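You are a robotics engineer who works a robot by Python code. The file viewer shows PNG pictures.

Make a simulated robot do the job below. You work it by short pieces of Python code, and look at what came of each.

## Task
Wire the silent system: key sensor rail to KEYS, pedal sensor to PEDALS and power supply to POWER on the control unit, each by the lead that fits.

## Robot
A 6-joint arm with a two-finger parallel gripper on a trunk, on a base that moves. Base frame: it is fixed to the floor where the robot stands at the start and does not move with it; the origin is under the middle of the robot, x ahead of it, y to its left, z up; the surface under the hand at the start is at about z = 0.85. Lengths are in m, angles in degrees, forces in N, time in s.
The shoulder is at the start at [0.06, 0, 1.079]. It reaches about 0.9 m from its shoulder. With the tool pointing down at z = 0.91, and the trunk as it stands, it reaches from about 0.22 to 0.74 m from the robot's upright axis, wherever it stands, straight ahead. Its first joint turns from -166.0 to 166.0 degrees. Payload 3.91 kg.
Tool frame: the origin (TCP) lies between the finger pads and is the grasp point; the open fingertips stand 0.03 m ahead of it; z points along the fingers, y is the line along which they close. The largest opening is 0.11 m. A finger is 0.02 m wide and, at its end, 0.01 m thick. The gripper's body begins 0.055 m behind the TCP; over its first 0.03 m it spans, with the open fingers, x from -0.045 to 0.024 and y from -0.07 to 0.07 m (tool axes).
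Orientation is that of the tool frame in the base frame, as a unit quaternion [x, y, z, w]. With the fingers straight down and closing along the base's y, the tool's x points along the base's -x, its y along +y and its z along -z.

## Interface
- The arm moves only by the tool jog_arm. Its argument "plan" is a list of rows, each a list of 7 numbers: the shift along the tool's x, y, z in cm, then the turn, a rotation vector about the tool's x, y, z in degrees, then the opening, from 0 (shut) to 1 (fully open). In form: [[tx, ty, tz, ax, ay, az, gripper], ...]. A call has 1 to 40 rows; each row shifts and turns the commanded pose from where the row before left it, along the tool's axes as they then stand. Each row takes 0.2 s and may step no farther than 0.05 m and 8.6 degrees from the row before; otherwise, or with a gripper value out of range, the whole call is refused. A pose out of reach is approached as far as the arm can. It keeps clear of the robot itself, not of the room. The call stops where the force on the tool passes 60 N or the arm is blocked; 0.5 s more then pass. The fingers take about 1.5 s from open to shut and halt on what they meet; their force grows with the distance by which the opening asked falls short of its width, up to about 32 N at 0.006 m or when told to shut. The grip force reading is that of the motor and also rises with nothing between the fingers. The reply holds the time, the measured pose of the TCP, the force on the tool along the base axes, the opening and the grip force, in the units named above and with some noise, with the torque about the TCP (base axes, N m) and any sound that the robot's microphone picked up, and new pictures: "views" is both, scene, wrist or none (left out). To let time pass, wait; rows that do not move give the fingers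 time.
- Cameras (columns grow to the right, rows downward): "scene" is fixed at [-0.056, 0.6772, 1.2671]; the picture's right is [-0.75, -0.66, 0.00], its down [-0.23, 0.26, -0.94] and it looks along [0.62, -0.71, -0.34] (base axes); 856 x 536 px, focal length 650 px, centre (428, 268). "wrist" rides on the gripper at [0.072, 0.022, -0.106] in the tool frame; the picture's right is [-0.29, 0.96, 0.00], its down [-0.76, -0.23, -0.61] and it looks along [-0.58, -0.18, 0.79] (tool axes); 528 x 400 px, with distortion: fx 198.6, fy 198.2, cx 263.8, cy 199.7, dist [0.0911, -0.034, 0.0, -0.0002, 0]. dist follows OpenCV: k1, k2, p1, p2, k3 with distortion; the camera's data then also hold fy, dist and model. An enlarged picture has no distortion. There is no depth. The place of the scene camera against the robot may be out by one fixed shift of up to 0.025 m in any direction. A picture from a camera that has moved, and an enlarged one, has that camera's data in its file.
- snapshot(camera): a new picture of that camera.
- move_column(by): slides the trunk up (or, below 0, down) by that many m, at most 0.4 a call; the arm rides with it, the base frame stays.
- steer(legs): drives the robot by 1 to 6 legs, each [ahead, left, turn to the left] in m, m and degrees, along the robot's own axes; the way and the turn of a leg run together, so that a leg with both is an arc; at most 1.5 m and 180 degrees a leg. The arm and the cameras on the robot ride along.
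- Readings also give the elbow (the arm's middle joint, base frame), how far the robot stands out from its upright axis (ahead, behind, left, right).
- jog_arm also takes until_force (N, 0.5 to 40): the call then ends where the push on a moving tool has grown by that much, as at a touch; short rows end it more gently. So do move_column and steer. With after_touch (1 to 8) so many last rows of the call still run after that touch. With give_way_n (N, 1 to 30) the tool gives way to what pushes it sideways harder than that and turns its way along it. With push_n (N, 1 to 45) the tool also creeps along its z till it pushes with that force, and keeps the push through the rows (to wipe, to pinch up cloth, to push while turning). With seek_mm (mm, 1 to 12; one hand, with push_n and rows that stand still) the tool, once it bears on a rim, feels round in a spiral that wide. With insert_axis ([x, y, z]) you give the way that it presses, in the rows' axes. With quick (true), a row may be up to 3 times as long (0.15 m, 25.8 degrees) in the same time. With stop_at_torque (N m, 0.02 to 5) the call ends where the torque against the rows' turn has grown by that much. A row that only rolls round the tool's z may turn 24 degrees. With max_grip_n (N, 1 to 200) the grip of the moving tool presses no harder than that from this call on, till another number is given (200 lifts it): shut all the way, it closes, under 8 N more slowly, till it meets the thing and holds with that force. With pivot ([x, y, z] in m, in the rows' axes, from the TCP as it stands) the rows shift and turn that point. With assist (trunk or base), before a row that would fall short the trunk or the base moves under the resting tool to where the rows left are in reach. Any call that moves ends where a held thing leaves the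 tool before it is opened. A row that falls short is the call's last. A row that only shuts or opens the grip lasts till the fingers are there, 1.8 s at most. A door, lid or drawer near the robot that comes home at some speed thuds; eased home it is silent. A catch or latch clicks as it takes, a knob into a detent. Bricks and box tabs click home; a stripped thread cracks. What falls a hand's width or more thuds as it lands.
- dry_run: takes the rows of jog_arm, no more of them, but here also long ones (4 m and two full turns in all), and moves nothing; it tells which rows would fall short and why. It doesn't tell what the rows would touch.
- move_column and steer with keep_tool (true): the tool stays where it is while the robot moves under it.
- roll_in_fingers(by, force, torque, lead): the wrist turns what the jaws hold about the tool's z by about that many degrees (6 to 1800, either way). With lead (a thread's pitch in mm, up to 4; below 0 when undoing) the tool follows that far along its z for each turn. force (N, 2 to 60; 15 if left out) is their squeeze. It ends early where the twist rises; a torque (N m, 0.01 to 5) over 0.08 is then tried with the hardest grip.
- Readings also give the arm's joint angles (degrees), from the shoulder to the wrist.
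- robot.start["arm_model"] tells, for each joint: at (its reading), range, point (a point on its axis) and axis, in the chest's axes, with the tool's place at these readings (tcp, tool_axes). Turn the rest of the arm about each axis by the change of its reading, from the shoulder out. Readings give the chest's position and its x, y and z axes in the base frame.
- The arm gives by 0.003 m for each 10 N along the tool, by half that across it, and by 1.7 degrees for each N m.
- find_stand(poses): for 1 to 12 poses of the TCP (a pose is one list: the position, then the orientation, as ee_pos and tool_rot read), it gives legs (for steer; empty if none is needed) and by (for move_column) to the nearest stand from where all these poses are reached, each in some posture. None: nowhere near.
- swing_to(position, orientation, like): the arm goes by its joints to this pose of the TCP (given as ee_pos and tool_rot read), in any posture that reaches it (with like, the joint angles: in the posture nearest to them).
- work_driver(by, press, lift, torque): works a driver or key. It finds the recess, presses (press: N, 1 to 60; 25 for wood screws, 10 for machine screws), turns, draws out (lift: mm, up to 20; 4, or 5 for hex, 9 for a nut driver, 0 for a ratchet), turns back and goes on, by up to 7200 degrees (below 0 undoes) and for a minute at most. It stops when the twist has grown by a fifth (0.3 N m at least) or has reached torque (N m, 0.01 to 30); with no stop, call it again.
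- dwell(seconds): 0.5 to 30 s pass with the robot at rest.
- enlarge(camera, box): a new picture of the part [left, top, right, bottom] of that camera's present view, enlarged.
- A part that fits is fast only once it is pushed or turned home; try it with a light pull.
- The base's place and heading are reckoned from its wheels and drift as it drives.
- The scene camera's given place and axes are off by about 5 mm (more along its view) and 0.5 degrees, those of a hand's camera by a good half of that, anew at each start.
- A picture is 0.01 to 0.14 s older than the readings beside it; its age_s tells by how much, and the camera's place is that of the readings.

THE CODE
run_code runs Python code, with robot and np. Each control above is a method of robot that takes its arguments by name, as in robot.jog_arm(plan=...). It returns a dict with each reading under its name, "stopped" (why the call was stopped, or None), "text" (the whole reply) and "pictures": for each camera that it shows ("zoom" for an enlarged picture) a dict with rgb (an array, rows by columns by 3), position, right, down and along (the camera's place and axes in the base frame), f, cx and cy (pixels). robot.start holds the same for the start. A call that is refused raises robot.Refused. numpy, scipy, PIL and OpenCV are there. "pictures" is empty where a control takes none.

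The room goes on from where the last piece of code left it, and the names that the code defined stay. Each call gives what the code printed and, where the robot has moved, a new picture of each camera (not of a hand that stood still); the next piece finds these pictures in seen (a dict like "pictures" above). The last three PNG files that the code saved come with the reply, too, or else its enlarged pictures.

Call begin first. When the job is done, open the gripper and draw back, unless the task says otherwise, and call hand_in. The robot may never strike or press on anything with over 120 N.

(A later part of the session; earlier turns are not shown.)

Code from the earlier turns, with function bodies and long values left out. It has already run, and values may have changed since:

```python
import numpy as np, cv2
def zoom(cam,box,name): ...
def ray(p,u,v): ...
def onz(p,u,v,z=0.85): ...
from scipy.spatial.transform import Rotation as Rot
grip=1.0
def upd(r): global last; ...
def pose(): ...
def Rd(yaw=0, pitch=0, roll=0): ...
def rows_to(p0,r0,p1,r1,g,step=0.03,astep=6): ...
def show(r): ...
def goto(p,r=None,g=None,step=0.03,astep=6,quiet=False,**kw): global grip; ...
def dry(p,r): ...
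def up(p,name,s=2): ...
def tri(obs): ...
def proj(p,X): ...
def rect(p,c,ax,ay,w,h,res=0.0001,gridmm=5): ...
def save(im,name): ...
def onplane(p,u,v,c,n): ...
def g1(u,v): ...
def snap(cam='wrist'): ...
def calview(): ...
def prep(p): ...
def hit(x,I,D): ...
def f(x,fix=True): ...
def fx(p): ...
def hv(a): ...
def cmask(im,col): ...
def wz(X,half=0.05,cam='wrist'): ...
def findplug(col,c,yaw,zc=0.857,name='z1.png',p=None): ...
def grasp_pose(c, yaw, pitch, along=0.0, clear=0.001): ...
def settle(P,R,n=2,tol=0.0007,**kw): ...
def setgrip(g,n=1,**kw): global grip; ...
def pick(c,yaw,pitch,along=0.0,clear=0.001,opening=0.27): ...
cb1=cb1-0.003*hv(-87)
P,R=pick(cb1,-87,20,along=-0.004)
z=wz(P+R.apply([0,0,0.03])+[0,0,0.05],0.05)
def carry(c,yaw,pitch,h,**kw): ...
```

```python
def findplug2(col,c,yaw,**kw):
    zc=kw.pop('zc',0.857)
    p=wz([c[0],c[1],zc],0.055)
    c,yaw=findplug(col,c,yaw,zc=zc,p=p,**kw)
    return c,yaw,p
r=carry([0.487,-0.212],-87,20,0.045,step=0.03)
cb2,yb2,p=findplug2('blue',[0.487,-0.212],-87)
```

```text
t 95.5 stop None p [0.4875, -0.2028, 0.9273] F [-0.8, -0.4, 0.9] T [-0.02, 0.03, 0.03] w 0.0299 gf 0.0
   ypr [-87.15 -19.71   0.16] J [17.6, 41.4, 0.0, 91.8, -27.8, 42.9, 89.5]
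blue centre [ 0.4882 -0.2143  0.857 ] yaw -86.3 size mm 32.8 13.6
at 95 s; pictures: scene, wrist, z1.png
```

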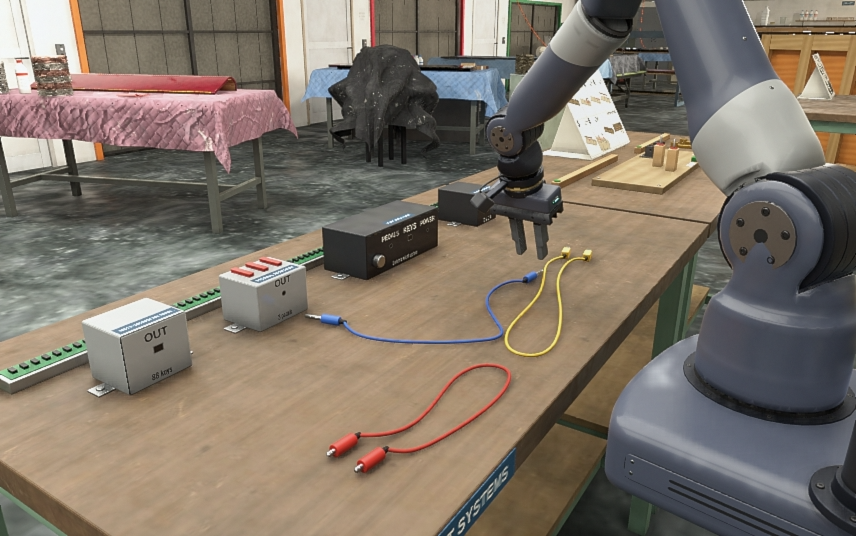

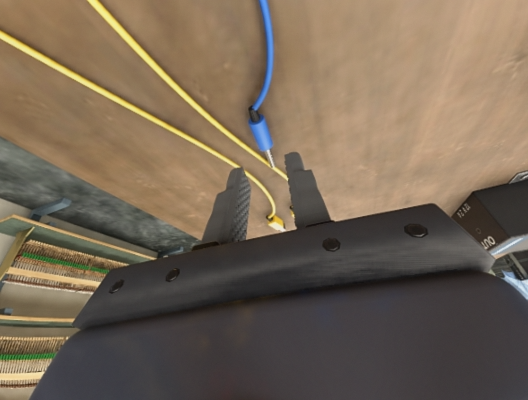

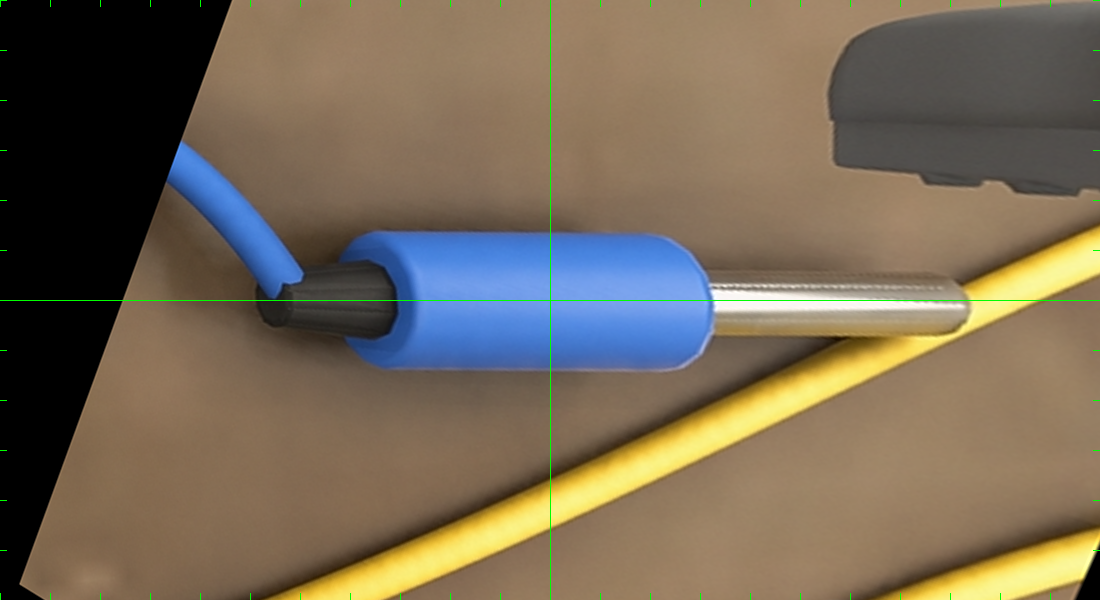

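```python
cb2=cb2-0.003*hv(-87)
P,R=pick(cb2,-86.5,20,along=-0.005,opening=0.2)
r=goto(P+[0,0,0.04],R,step=0.01)
r=carry([0.57,-0.15],-45,20,0.04,quiet=True)
r=carry([0.63,-0.04],0,20,0.04,quiet=True)
r=carry([0.63,-0.04],0,20,0.008,step=0.01,quiet=True)
r=carry([0.63,-0.04],0,20,0.0,step=0.002,until_force=3)
r=setgrip(0.27,2)
r=carry([0.63,-0.04],0,20,0.06,step=0.015)
r=goto([0.5,-0.3,0.96],Rd(-69,0),quiet=True)
```

```text
settle err mm [ 0.7  0.  -0.4] deg [-0.02 -0.04  0.12]
t 102.5 stop None p [0.4871, -0.1948, 0.8821] F [0.1, 0.2, -0.1] T [-0.02, 0.02, 0.02] w 0.0219 gf 0.1
   ypr [-86.69 -20.04  -0.09] J [16.5, 46.8, 0.0, 92.6, -31.5, 38.0, 95.0]
t 103.7 stop None p [0.4864, -0.1959, 0.8819] F [1.1, 0.5, -0.4] T [0.01, 0.02, -0.02] w 0.0123 gf 32.3
   ypr [-86.94 -19.97   0.37] J [16.6, 46.7, 0.0, 92.9, -31.7, 37.4, 95.2]
t 105.0 stop None p [0.488, -0.1957, 0.9244] F [-0.4, -0.2, -0.7] T [0.01, -0.01, -0.02] w 0.0123 gf 32.4
   ypr [-86.28 -20.3   -0.09] J [16.4, 41.7, 0.0, 92.3, -28.7, 42.6, 90.7]
t 111.3 stop None p [0.6201, -0.0391, 0.8822] F [0.1, -0.2, -0.1] T [0.01, 0.01, 0.02] w 0.0123 gf 31.6
   ypr [  0.32 -19.92  -0.52] J [4.4, 51.6, 0.0, 81.7, 2.5, 26.7, -6.6]
t 113.7 stop None p [0.6192, -0.0417, 0.9428] F [-0.6, -0.1, -0.4] T [-0.01, 0.01, 0.01] w 0.0292 gf 0.1
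   ypr [ -0.26 -19.92   0.16] J [4.8, 45.0, 0.0, 80.9, 2.9, 34.3, -6.7]
at 116 s; pictures: scene, wrist
```

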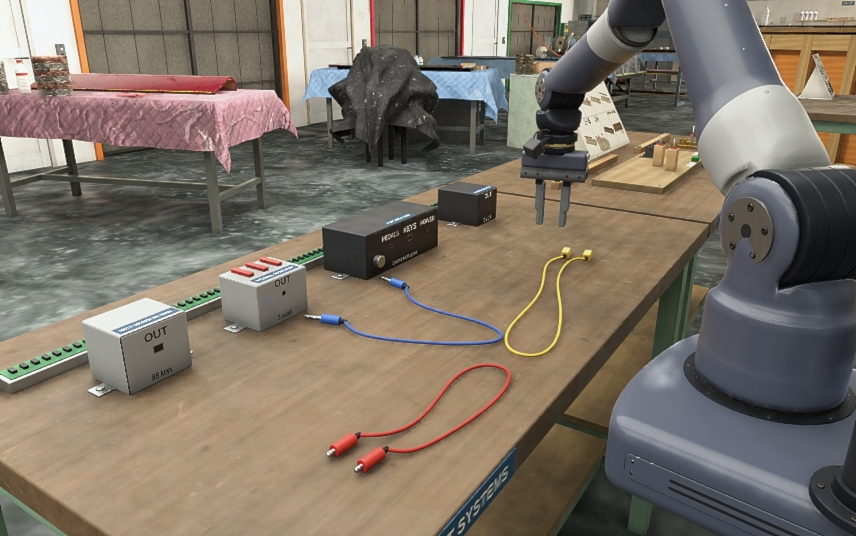

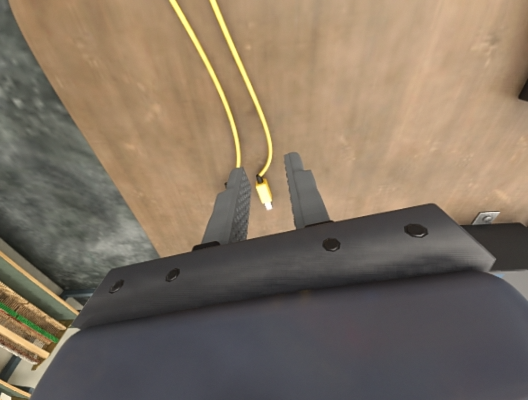

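```python
r=carry([0.506,-0.365],-69,0,0.04,step=0.03)
cy1,yy1,p=findplug2('yellow',[0.506,-0.365],-69)
print(p['position'])
```

```text
t 118.1 stop None p [0.5016, -0.3658, 0.9224] F [-0.8, 0.1, 0.1] T [0.0, 0.02, 0.0] w 0.0292 gf 0.0
   ypr [-68.97  -0.06  -0.09] J [39.5, 56.4, 0.0, 60.2, -0.1, 63.4, 29.5]
yellow centre [ 0.5074 -0.3676  0.857 ] yaw -69.4 size mm 30.5 14.4
[ 0.4975 -0.2924  1.0241]
at 118 s; pictures: scene, wrist, z1.png
```

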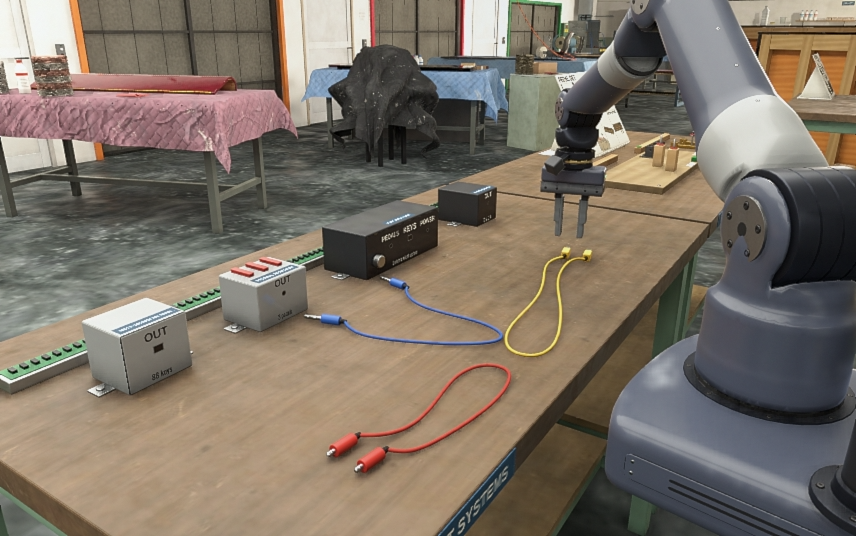

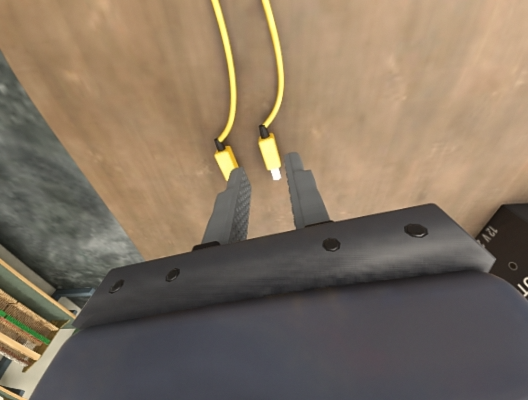

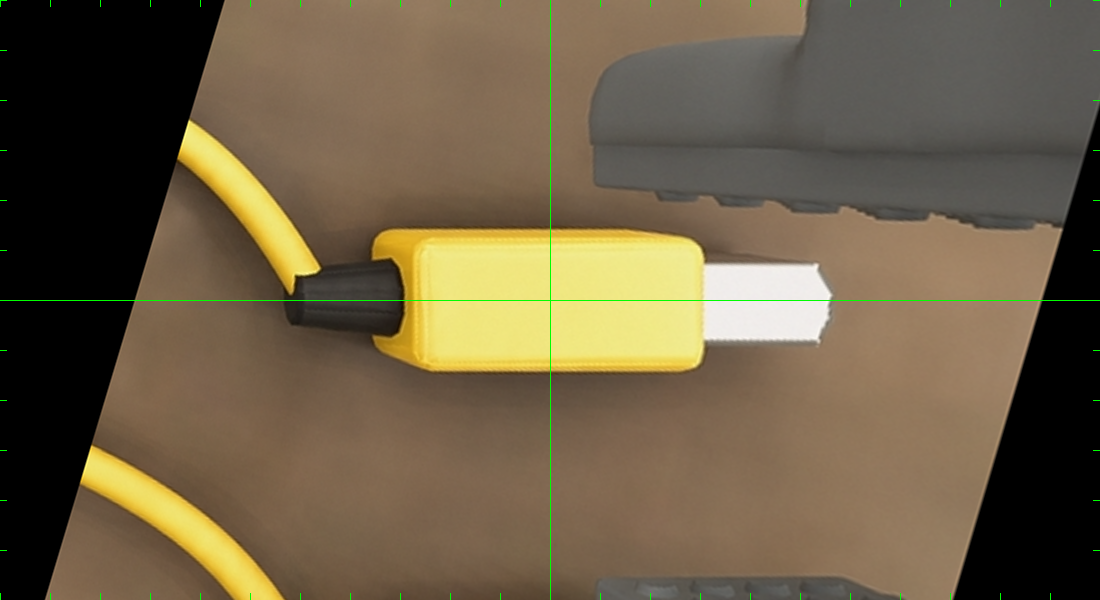

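```python
cy1=cy1-0.0012*hv(yy1)
P,R=grasp_pose(cy1,yy1,0,along=0.026,clear=0.0075)
goto(P+[0,0,0.015],R,g=0.2,quiet=True)
goto(P,R,step=0.003,quiet=True)
settle(P,R,n=3)
p=wz(cy1+0.014*hv(yy1),0.04)
im=rect(p,cy1+[0,0,0.0005],hv(yy1),hv(yy1-90),0.11,0.06)
save(im,'z1.png')
print(pose()[0],P)
```

```text
settle err mm [0.9 1.6 2.7] deg [ 0.09 -0.07 -0.1 ]
[ 0.5164 -0.3912  0.8891] [ 0.5161 -0.3908  0.8875]
at 127 s; pictures: scene, wrist, z1.png
```

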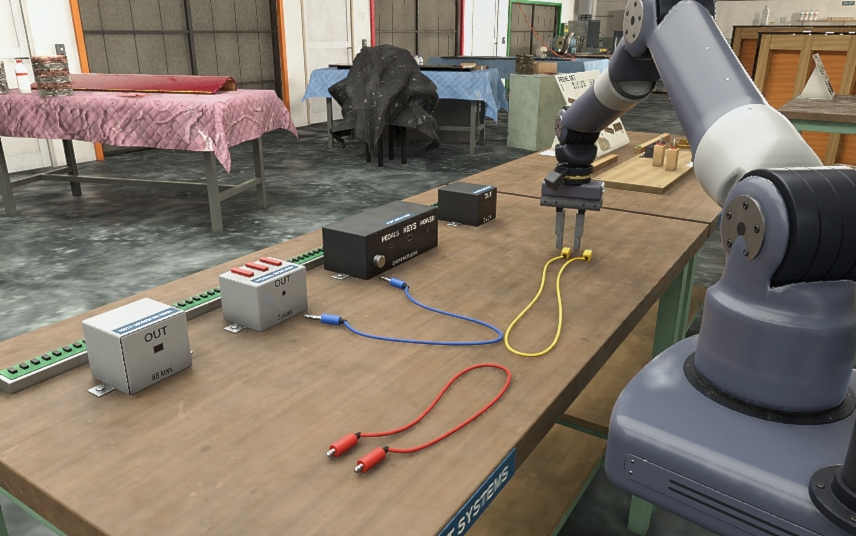

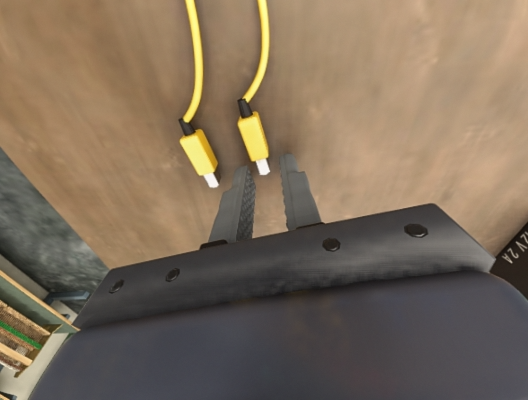

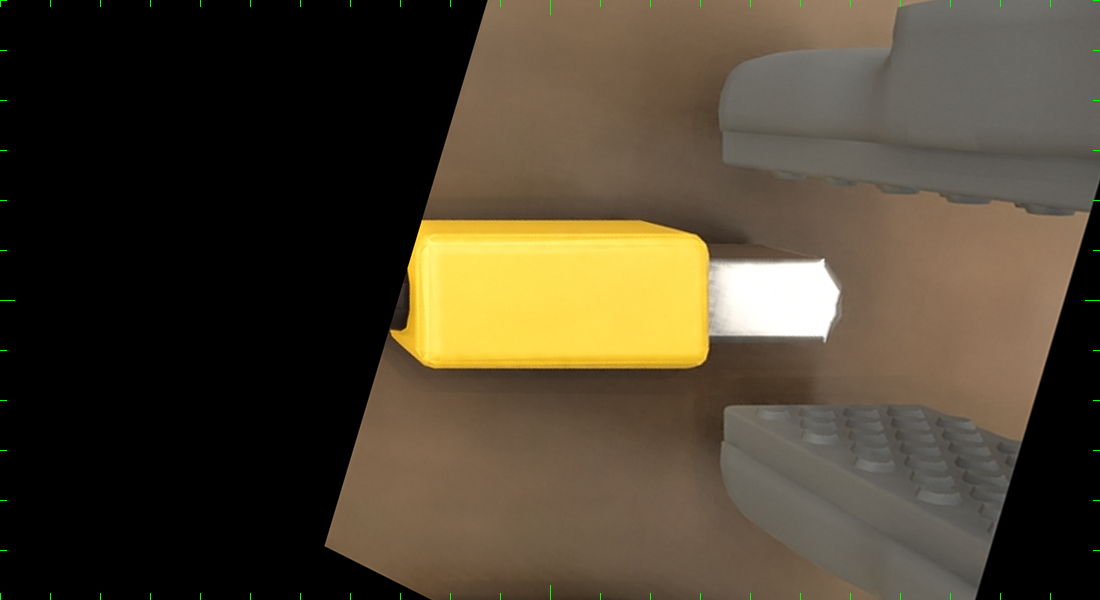

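```python
def meas(n=3,pr=False):
    ps=[];qs=[];fs=[]
    for k in range(n):
        r=upd(robot.dwell(seconds=0.5)); ps.append(r['ee_pos']);qs.append(r['tool_rot']);fs.append(r['wrist_force'])
        if pr: print(r['ee_pos'],r['tool_rot'],r['wrist_force'],r['chest position'])
    return np.mean(ps,0),Rot.from_quat(qs).mean(),np.mean(fs,0)
def rel(d,rv=(0,0,0),step=0.002,**kw):
    p0,r0=pose(); rows=rows_to(p0,r0,p0+np.array(d,float),Rot.from_rotvec(np.radians(rv))*r0,grip,step,3)
    return upd(robot.jog_arm(plan=rows,**kw))
p,q,F=meas(4,True)
r=rel(-0.0028*hv(yy1)+0.001*hv(yy1-90)+[0,0,-0.001],step=0.001)
p,q,F=meas(4,True)
pz=wz(cy1+0.014*hv(yy1),0.04)
save(rect(pz,cy1+[0,0,0.0005],hv(yy1),hv(yy1-90),0.11,0.06),'z1.png')
```

```text
[0.5164, -0.3913, 0.8891] [0.566, 0.824, 0.001, 0.0] [0.2, 0.0, 0.0] [0.0014, -0.0001, 1.08]
[0.5164, -0.3913, 0.889] [0.566, 0.824, 0.001, 0.0] [0.1, -0.3, -0.5] [0.0014, -0.0001, 1.08]
[0.5164, -0.3913, 0.889] [0.566, 0.824, 0.001, 0.0] [0.9, 0.3, -0.4] [0.0014, -0.0001, 1.08]
[0.5164, -0.3913, 0.889] [0.566, 0.824, 0.001, 0.0] [-0.7, -0.1, -0.4] [0.0014, -0.0001, 1.08]
[0.5148, -0.3879, 0.8877] [0.566, 0.824, 0.001, 0.0] [0.2, 0.1, -0.3] [0.0014, -0.0001, 1.08]
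[0.5148, -0.3879, 0.8876] [0.566, 0.824, 0.001, 0.0] [0.8, -0.2, 0.7] [0.0014, -0.0001, 1.08]
[0.5148, -0.3879, 0.8876] [0.566, 0.824, 0.001, 0.0] [-0.3, 0.6, 0.6] [0.0014, -0.0001, 1.08]
[0.5148, -0.3879, 0.8876] [0.566, 0.824, 0.001, 0.0] [0.4, 0.5, 0.1] [0.0014, -0.0001, 1.08]
at 132 s; pictures: scene, wrist, z1.png
```

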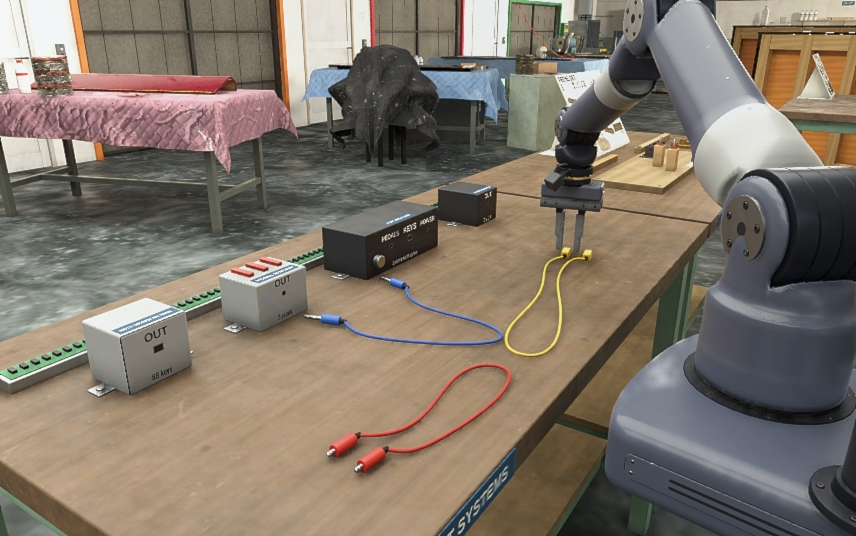

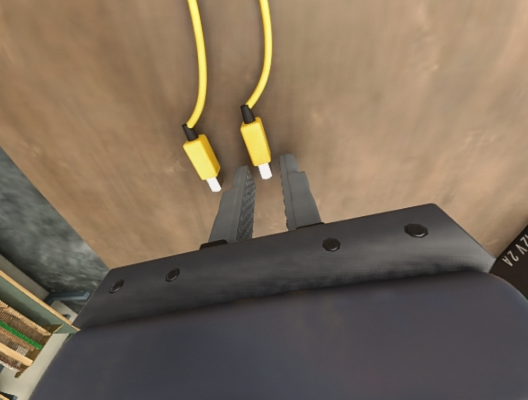

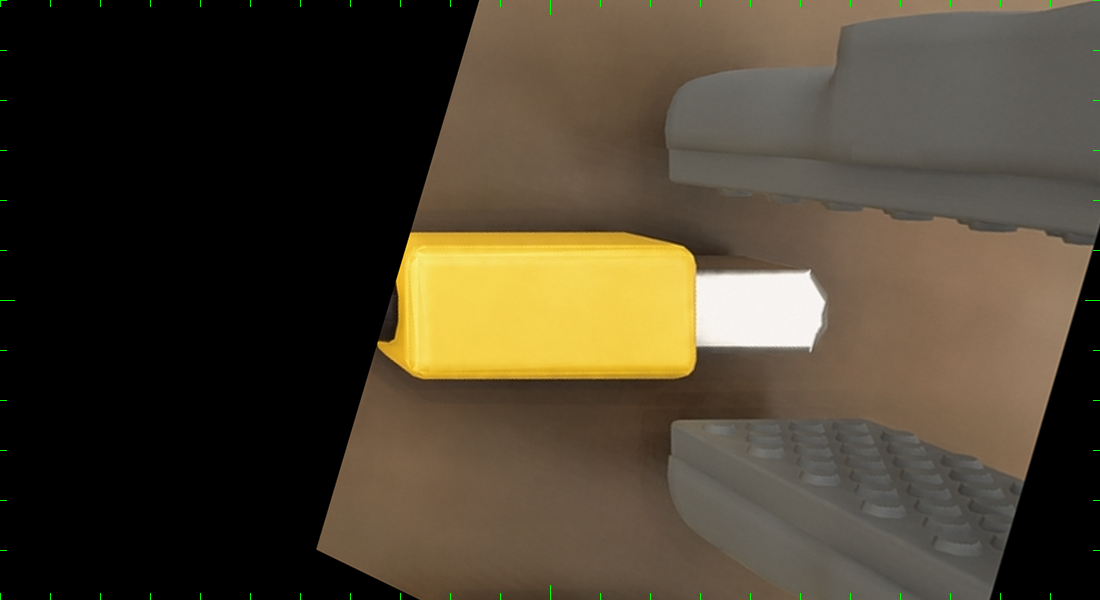

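```python
r=setgrip(0.0,3,max_grip_n=20);show(r)
r=rel([0,0,0.03],step=0.01);show(r)
def tippose(X,yaw,pitch=0,roll=0):
    R=Rd(yaw,pitch,roll); return np.array(X)-R.apply([0,0,0.03]),R
print(Rd(-55,0,55).as_matrix())
P,R=tippose([0.575,-0.32,0.90],-55,0,0)
r=goto(P,R,step=0.015)
```

```text
t 133.1 stop None p [0.5144, -0.3872, 0.8886] F [-0.7, -0.3, 2.3] T [0.01, 0.02, 0.02] w 0.0121 gf 17.5
   ypr [-68.97   0.     0.  ] J [40.4, 62.8, 0.0, 54.0, 0.0, 63.1, 28.6]
t 134.3 stop None p [0.5165, -0.3893, 0.9179] F [-0.5, -0.4, 0.5] T [-0.05, 0.01, -0.02] w 0.0121 gf 18.4
   ypr [-68.97  -0.09   0.06] J [40.5, 60.2, 0.0, 53.4, 0.1, 66.3, 28.5]
[[-0.5736  0.4698 -0.671 ]
 [ 0.8192  0.329  -0.4698]
 [-0.     -0.8192 -0.5736]]
t 136.2 stop None p [0.5758, -0.3174, 0.9307] F [0.7, -0.2, -0.6] T [-0.01, -0.02, -0.01] w 0.0121 gf 17.5
   ypr [-55.03   0.2   -0.11] J [31.7, 60.5, 0.0, 50.5, 0.1, 69.1, 23.2]
at 136 s; pictures: scene, wrist
```

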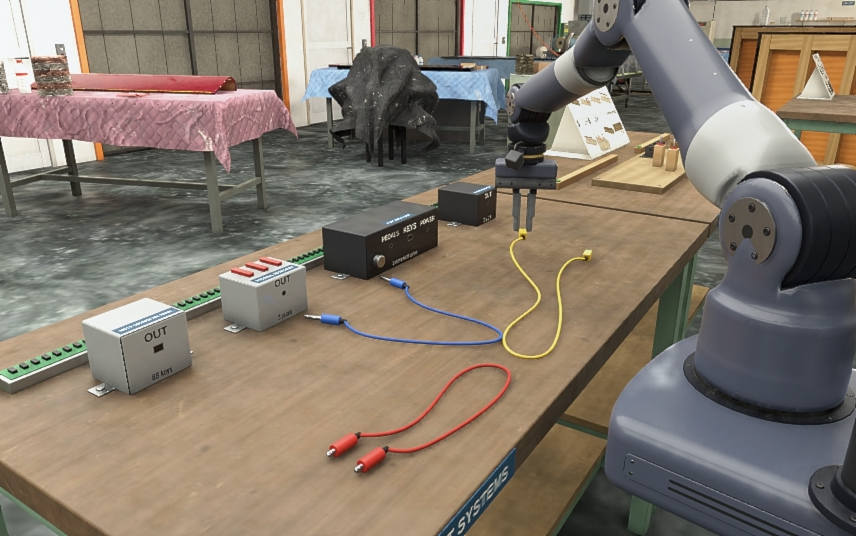

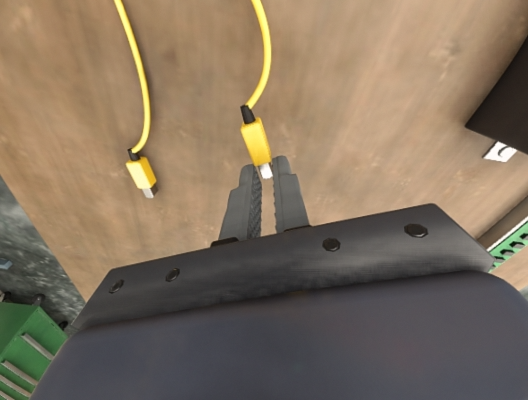

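```python
P,R=tippose([0.575,-0.32,0.866],-55,0,0)
r=goto(P,R,step=0.01,quiet=True)
P,R=tippose([0.575,-0.32,0.858],-55,0,0)
r=goto(P,R,step=0.002,until_force=3)
r=setgrip(0.2,2)
r=rel(0.003*hv(-55),step=0.001);show(r)
cy1,yy1,p=findplug2('yellow',np.array([0.575,-0.32,0])-0.023*hv(-55),-55)
```

```text
t 139.0 stop stopped in row 4: the force on the tool changed by as much as was asked; the commanded pose now lies on the row's line, as far along as the tool got p [0.574, -0.3193, 0.889] F [-0.6, 0.2, -0.6] T [0.02, -0.01, 0.0] w 0.0121 gf 17.7
   ypr [-55.03  -0.15   0.21] J [31.9, 63.8, 0.0, 51.9, 0.0, 64.1, 23.2]
t 140.6 stop None p [0.5759, -0.3221, 0.8894] F [0.4, -0.3, 0.3] T [0.02, 0.0, -0.01] w 0.0219 gf 0.1
   ypr [-55.03  -0.2    0.11] J [32.0, 64.1, 0.0, 50.9, 0.0, 64.7, 23.0]
yellow centre [ 0.5634 -0.3036  0.857 ] yaw -54.5 size mm 30.3 14.8
at 141 s; pictures: scene, wrist, z1.png
```

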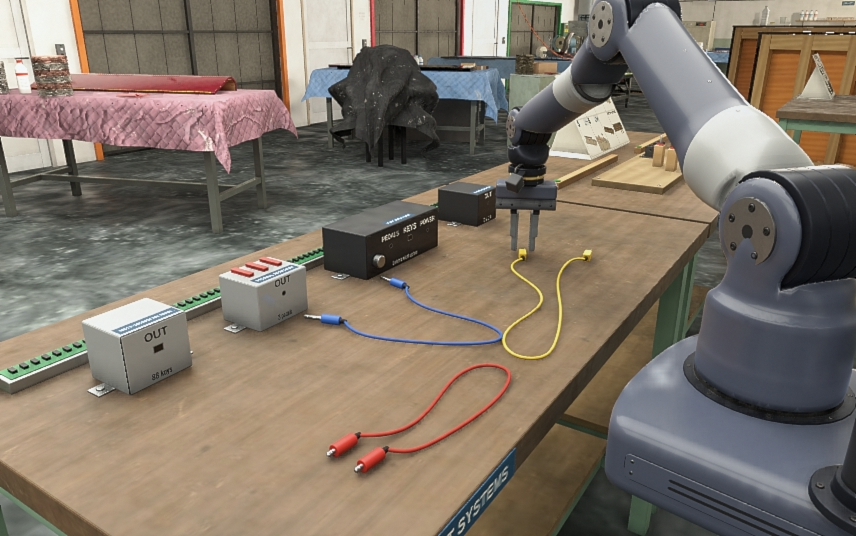

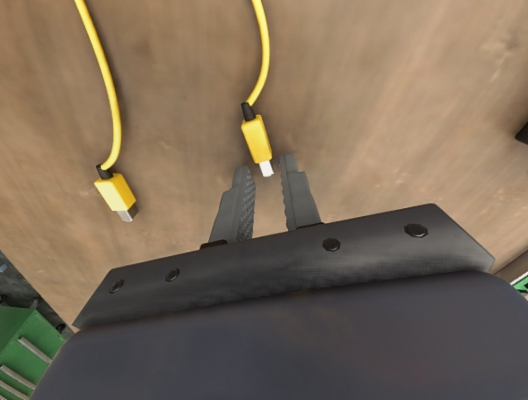

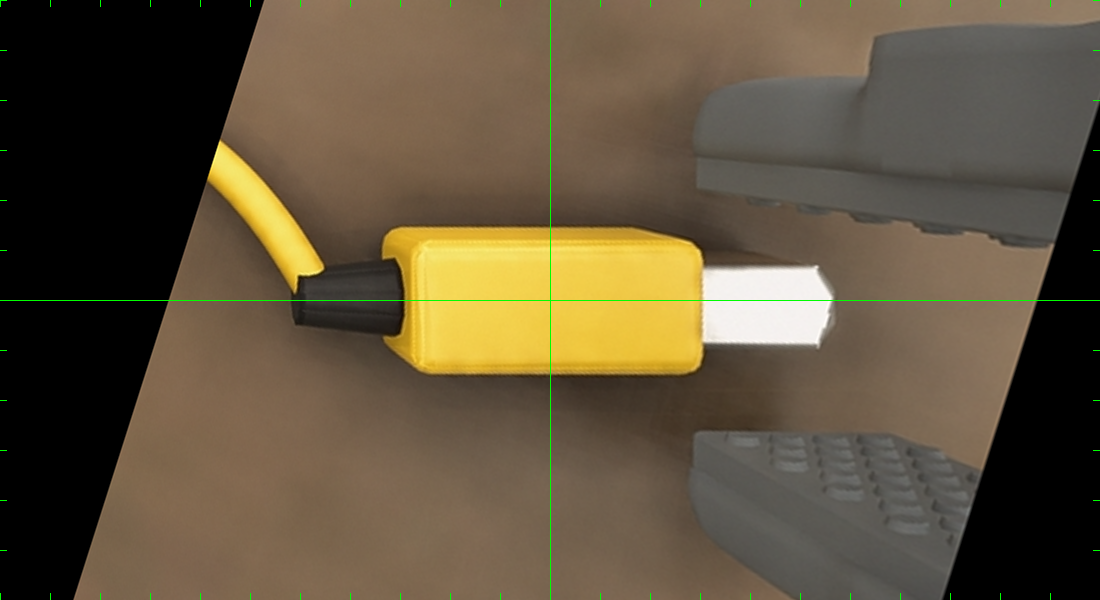

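```python
r=rel(0.0013*hv(-55)+[0,0,-0.0012],step=0.001);show(r)
pz=wz(cy1+0.014*hv(yy1),0.05)
save(rect(pz,cy1,hv(yy1),hv(yy1-90),0.11,0.06),'z1.png')
r=setgrip(0.0,4);show(r)
pz=wz(cy1+0.014*hv(yy1),0.05)
save(rect(pz,cy1,hv(yy1),hv(yy1-90),0.11,0.06),'z2.png')
```

```text
t 141.3 stop None p [0.5762, -0.3236, 0.8875] F [-0.4, 0.1, -0.1] T [-0.02, -0.01, 0.01] w 0.0219 gf 0.0
   ypr [-55.03  -0.1    0.05] J [32.0, 64.5, 0.0, 50.5, 0.0, 64.8, 23.0]
t 142.9 stop None p [0.5765, -0.324, 0.8878] F [0.1, 0.1, -0.1] T [0.0, -0.01, 0.01] w 0.007 gf 23.9
   ypr [-55.03  -0.05  -0.1 ] J [32.0, 64.6, 0.0, 50.1, -0.1, 65.3, 23.0]
at 143 s; pictures: scene, wrist, z1.png, z2.png
```

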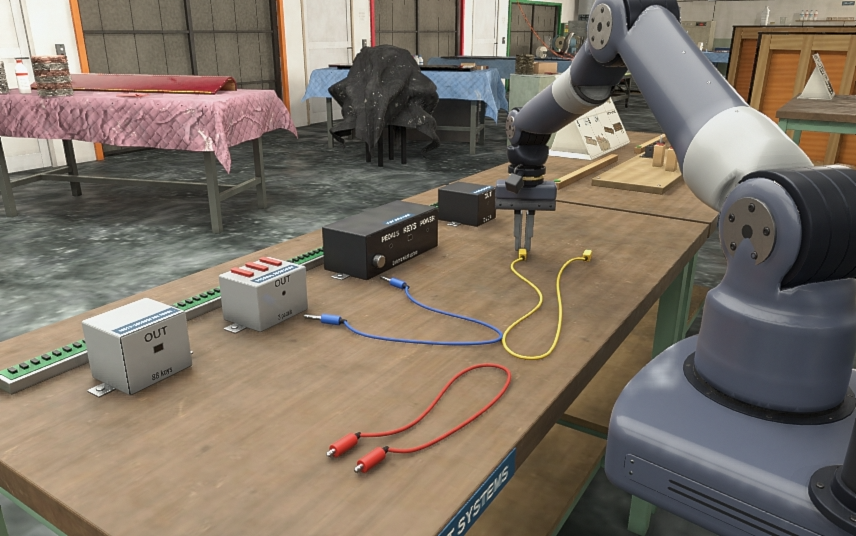

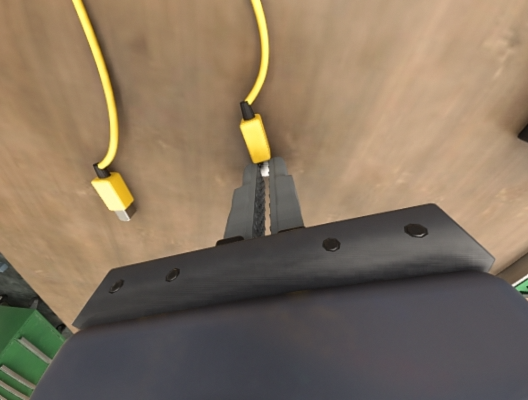

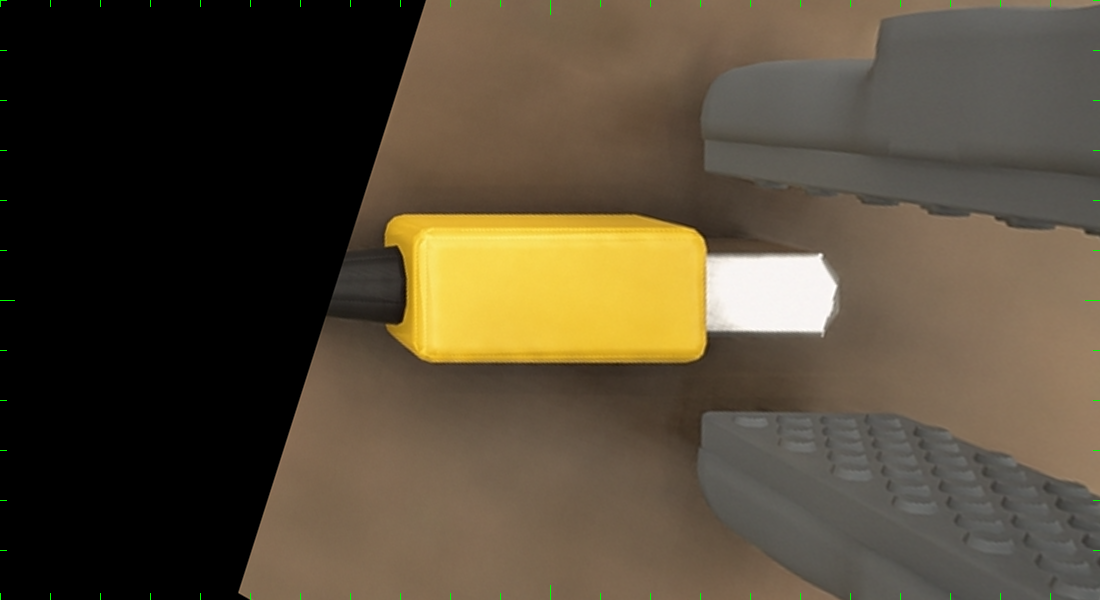

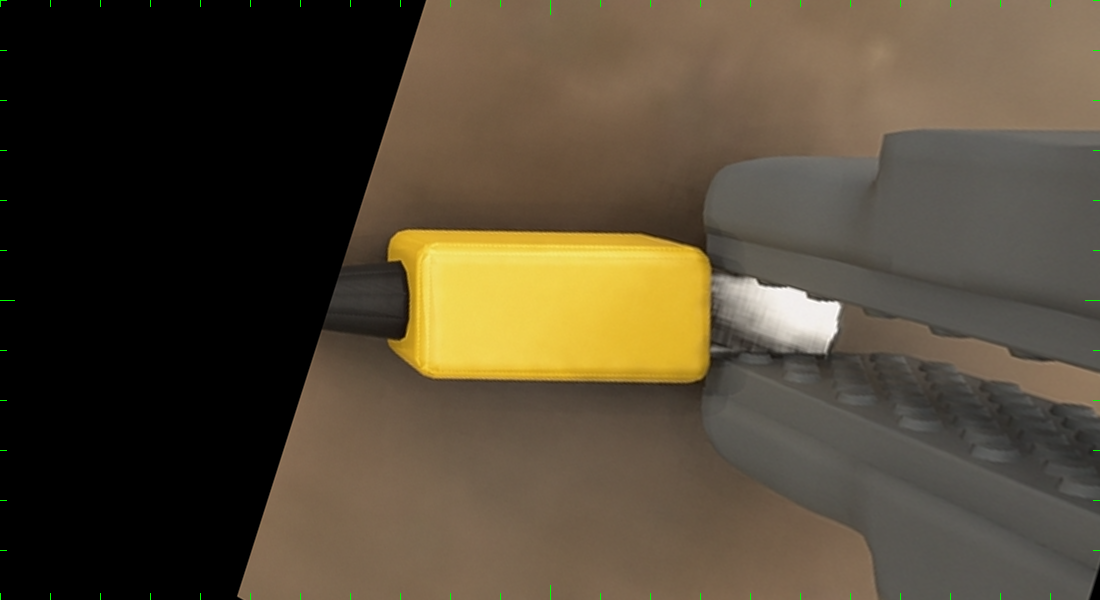

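```python
def goto_tip(X,R,step=0.015,astep=5,**kw):
    # move with the fingertip centre as pivot
    p0,r0=pose(); t0=p0+r0.apply([0,0,0.03])
    rows=rows_to(t0,r0,np.array(X,float),R,grip,step,astep)
    res=upd(robot.jog_arm(plan=rows,pivot=[0,0,0.03],**kw)); show(res)
    p0,r0=pose(); print('   tip',p0+r0.apply([0,0,0.03]))
    return res
r=rel([0,0,0.035],step=0.01)
P,R=tippose([0.615,-0.315,0.865],-50,0,-58); dry(P,R)
r=goto_tip([0.615,-0.315,0.895],Rd(-50,0,0))
r=goto_tip([0.615,-0.315,0.895],Rd(-50,0,-58))
z=wz([0.615,-0.315,0.88],0.12,'scene');save(z['rgb'],'z1.png')
```

```text
every row is in reach
t 145.1 stop None p [0.6155, -0.3136, 0.9273] F [0.0, 0.6, -0.1] T [-0.01, 0.0, -0.03] w 0.007 gf 24.5
   ypr [-50.16   0.21  -0.35] J [29.5, 66.4, 0.0, 39.3, -0.2, 74.5, 20.9]
   tip [ 0.6153 -0.3136  0.8973]
t 148.0 stop None p [0.5961, -0.3321, 0.9099] F [0.6, 0.0, -0.6] T [0.0, -0.02, -0.01] w 0.007 gf 24.1
   ypr [-49.97  -0.23  58.22] J [47.9, 70.6, 0.0, 52.8, 63.6, 71.5, -28.7]
   tip [ 0.6157 -0.3157  0.8941]
at 148 s; pictures: scene, wrist, z1.png
```

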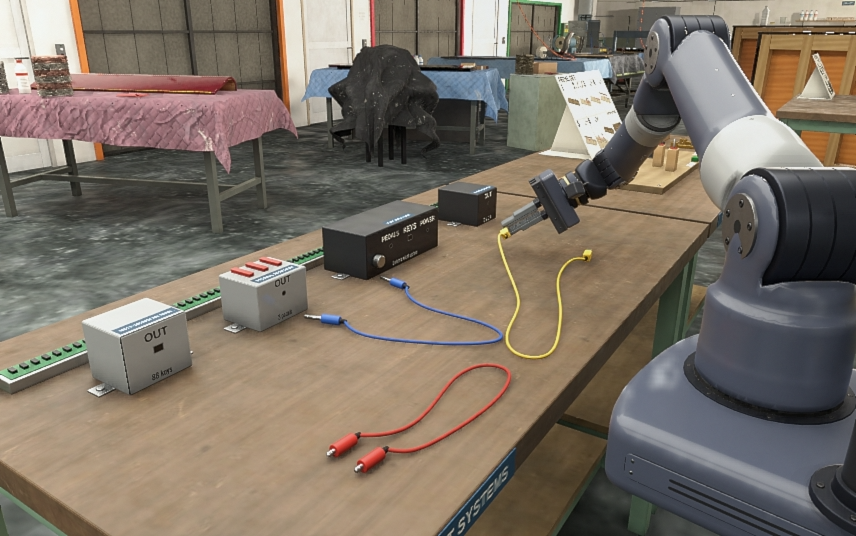

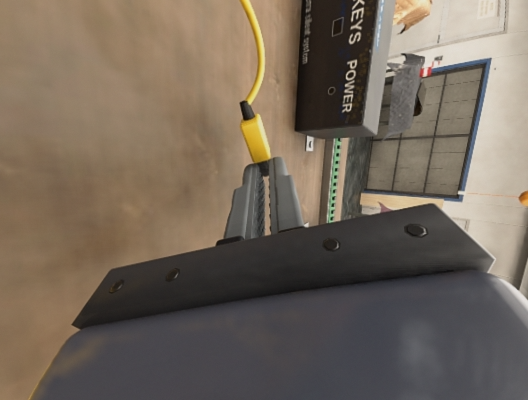

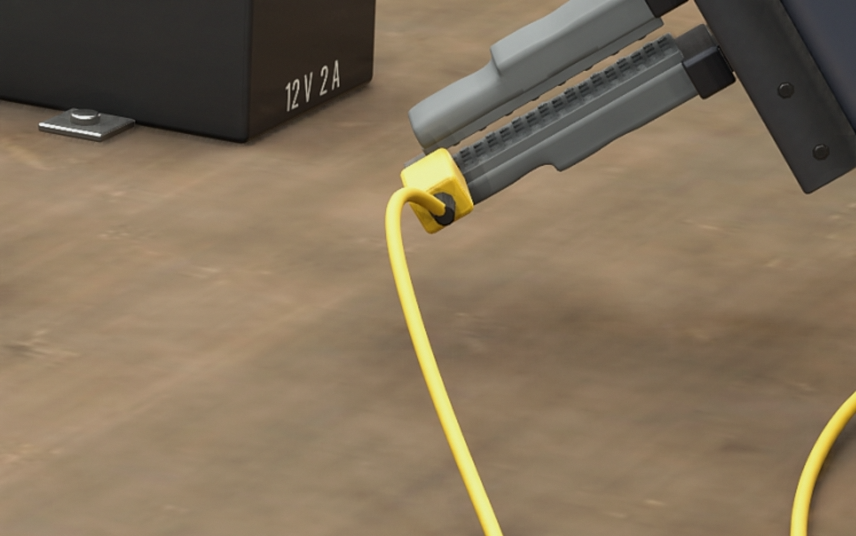

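```python
r=goto_tip([0.615,-0.315,0.870],Rd(-50,0,-58),step=0.008)
r=goto_tip([0.615,-0.315,0.856],Rd(-50,0,-58),step=0.001,until_force=2)
z=wz([0.61,-0.31,0.86],0.08,'scene');save(z['rgb'],'z1.png')
```

```text
t 149.1 stop None p [0.5938, -0.3317, 0.8867] F [0.5, -0.3, -0.6] T [-0.01, -0.03, 0.03] w 0.007 gf 23.4
   ypr [-49.97  -0.23  58.22] J [47.9, 73.1, 0.0, 52.2, 64.1, 70.7, -30.4]
   tip [ 0.6134 -0.3153  0.8709]
t 151.5 stop stopped in row 10: the force on the tool changed by as much as was asked; the commanded pose now lies on the row's line, as far along as the tool got p [0.5952, -0.3306, 0.8782] F [-0.2, -0.1, -0.3] T [0.03, -0.02, 0.03] w 0.007 gf 25.0
   ypr [-50.18  -0.17  58.08] J [47.9, 74.1, 0.0, 51.6, 64.3, 70.4, -30.9]
   tip [ 0.6148 -0.3143  0.8623]
at 152 s; pictures: scene, wrist, z1.png
```

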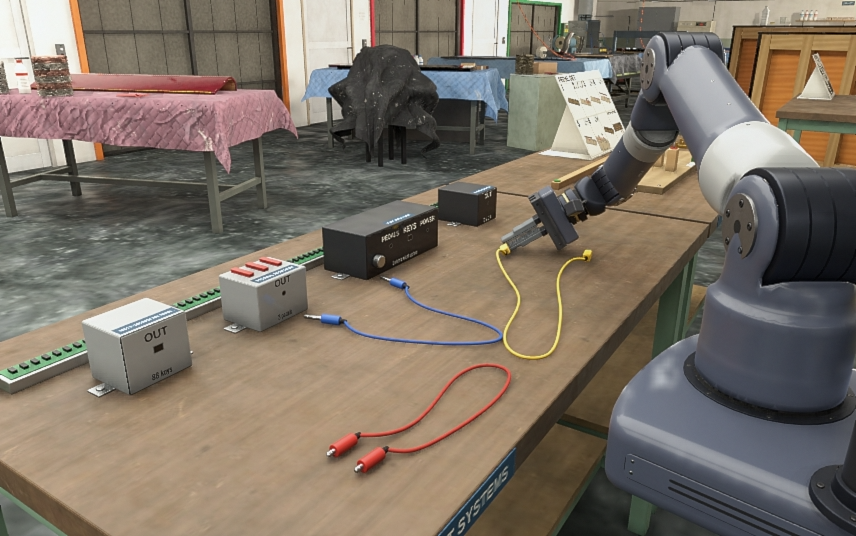

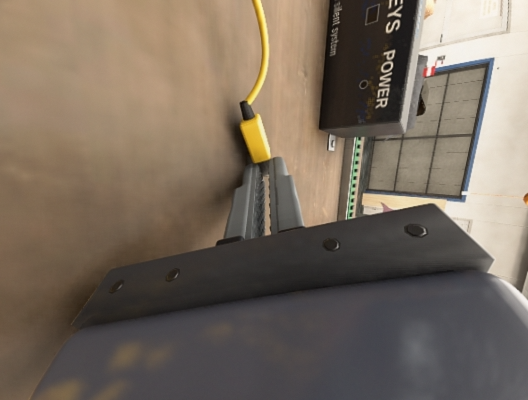

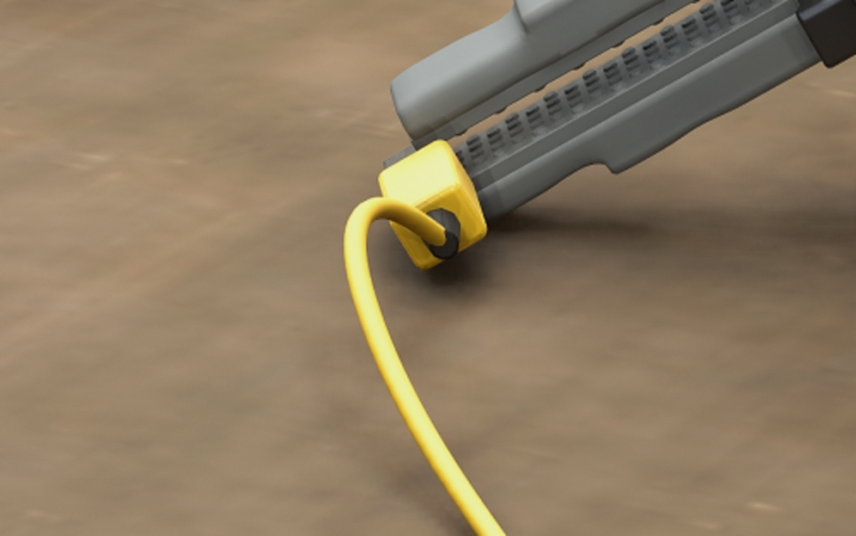

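```python
r=goto_tip([0.615,-0.315,0.875],Rd(-50,0,-58),step=0.008)
r=goto_tip([0.635,-0.31,0.875],Rd(-85,0,-58),step=0.008)
r=goto_tip([0.635,-0.31,0.865],Rd(-85,0,-58),step=0.002,until_force=2)
z=wz([0.625,-0.28,0.86],0.10,'scene');save(z['rgb'],'z1.png')
```

```text
t 152.3 stop None p [0.5935, -0.3336, 0.8895] F [0.0, -0.2, -0.1] T [0.0, -0.01, 0.0] w 0.007 gf 24.9
   ypr [-49.97   0.42  58.03] J [48.1, 72.8, 0.0, 51.9, 63.7, 71.2, -29.4]
   tip [ 0.6129 -0.3171  0.8736]
t 154.4 stop None p [0.6114, -0.3109, 0.8903] F [-0.5, -0.5, -0.4] T [0.0, -0.04, 0.04] w 0.007 gf 24.2
   ypr [-84.84   0.12  57.74] J [40.8, 61.7, 0.0, 78.6, 100.3, 38.1, -41.8]
   tip [ 0.6367 -0.3086  0.8743]
t 155.7 stop None p [0.6087, -0.3106, 0.8818] F [-0.5, 0.1, -0.4] T [0.03, 0.02, -0.01] w 0.007 gf 24.1
   ypr [-84.9   -0.33  58.02] J [40.9, 62.8, 0.0, 78.5, 101.9, 38.4, -44.1]
   tip [ 0.6341 -0.3084  0.8659]
at 156 s; pictures: scene, wrist, z1.png
```

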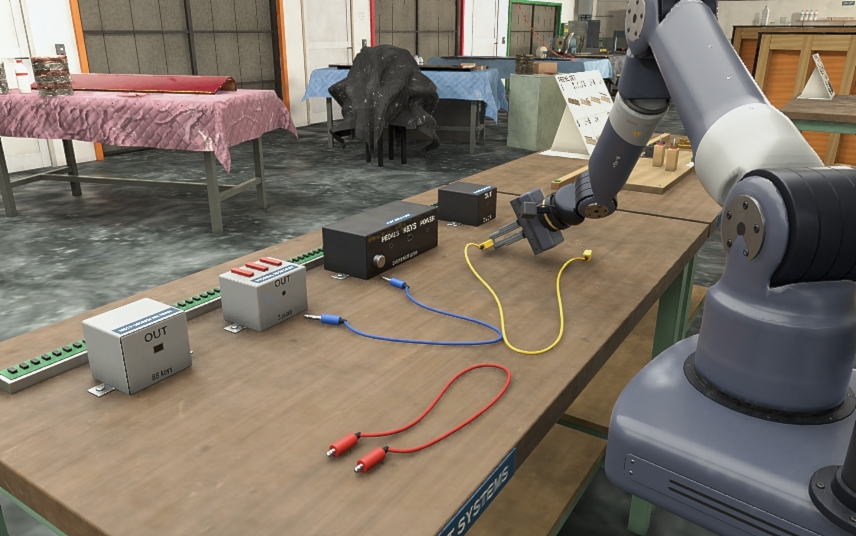

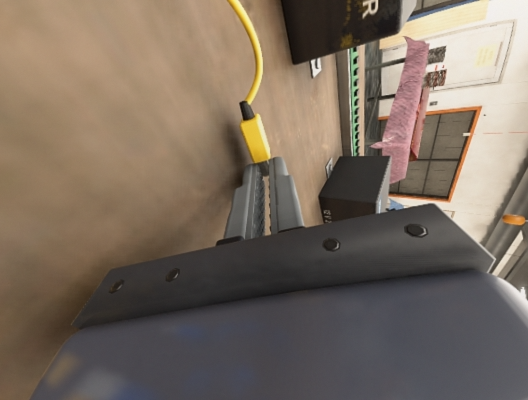

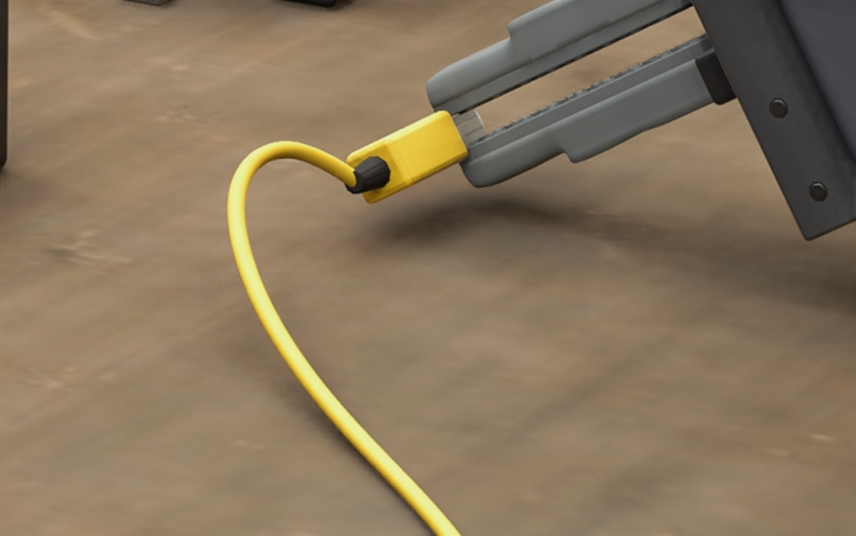

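```python
r=rel([0,0,-0.0015],step=0.001,until_force=2);show(r)
r=setgrip(0.105,3);show(r)
z=wz([0.625,-0.28,0.86],0.10,'scene');save(z['rgb'],'z1.png')
z=wz([0.633,-0.29,0.86],0.04);save(z['rgb'],'z2.png')
```

```text
t 156.3 stop None p [0.6096, -0.313, 0.8816] F [0.2, 0.0, 0.3] T [0.06, 0.04, 0.04] w 0.007 gf 24.2
   ypr [-84.9   -0.33  58.02] J [41.0, 62.9, 0.0, 78.2, 101.7, 38.5, -43.9]
t 157.3 stop None p [0.6097, -0.3127, 0.8818] F [0.2, 1.1, 0.2] T [0.05, -0.05, 0.0] w 0.0117 gf 0.1
   ypr [-84.9   -0.33  58.02] J [41.0, 62.9, 0.0, 78.2, 101.6, 38.4, -43.8]
at 157 s; pictures: scene, wrist, z1.png, z2.png
```

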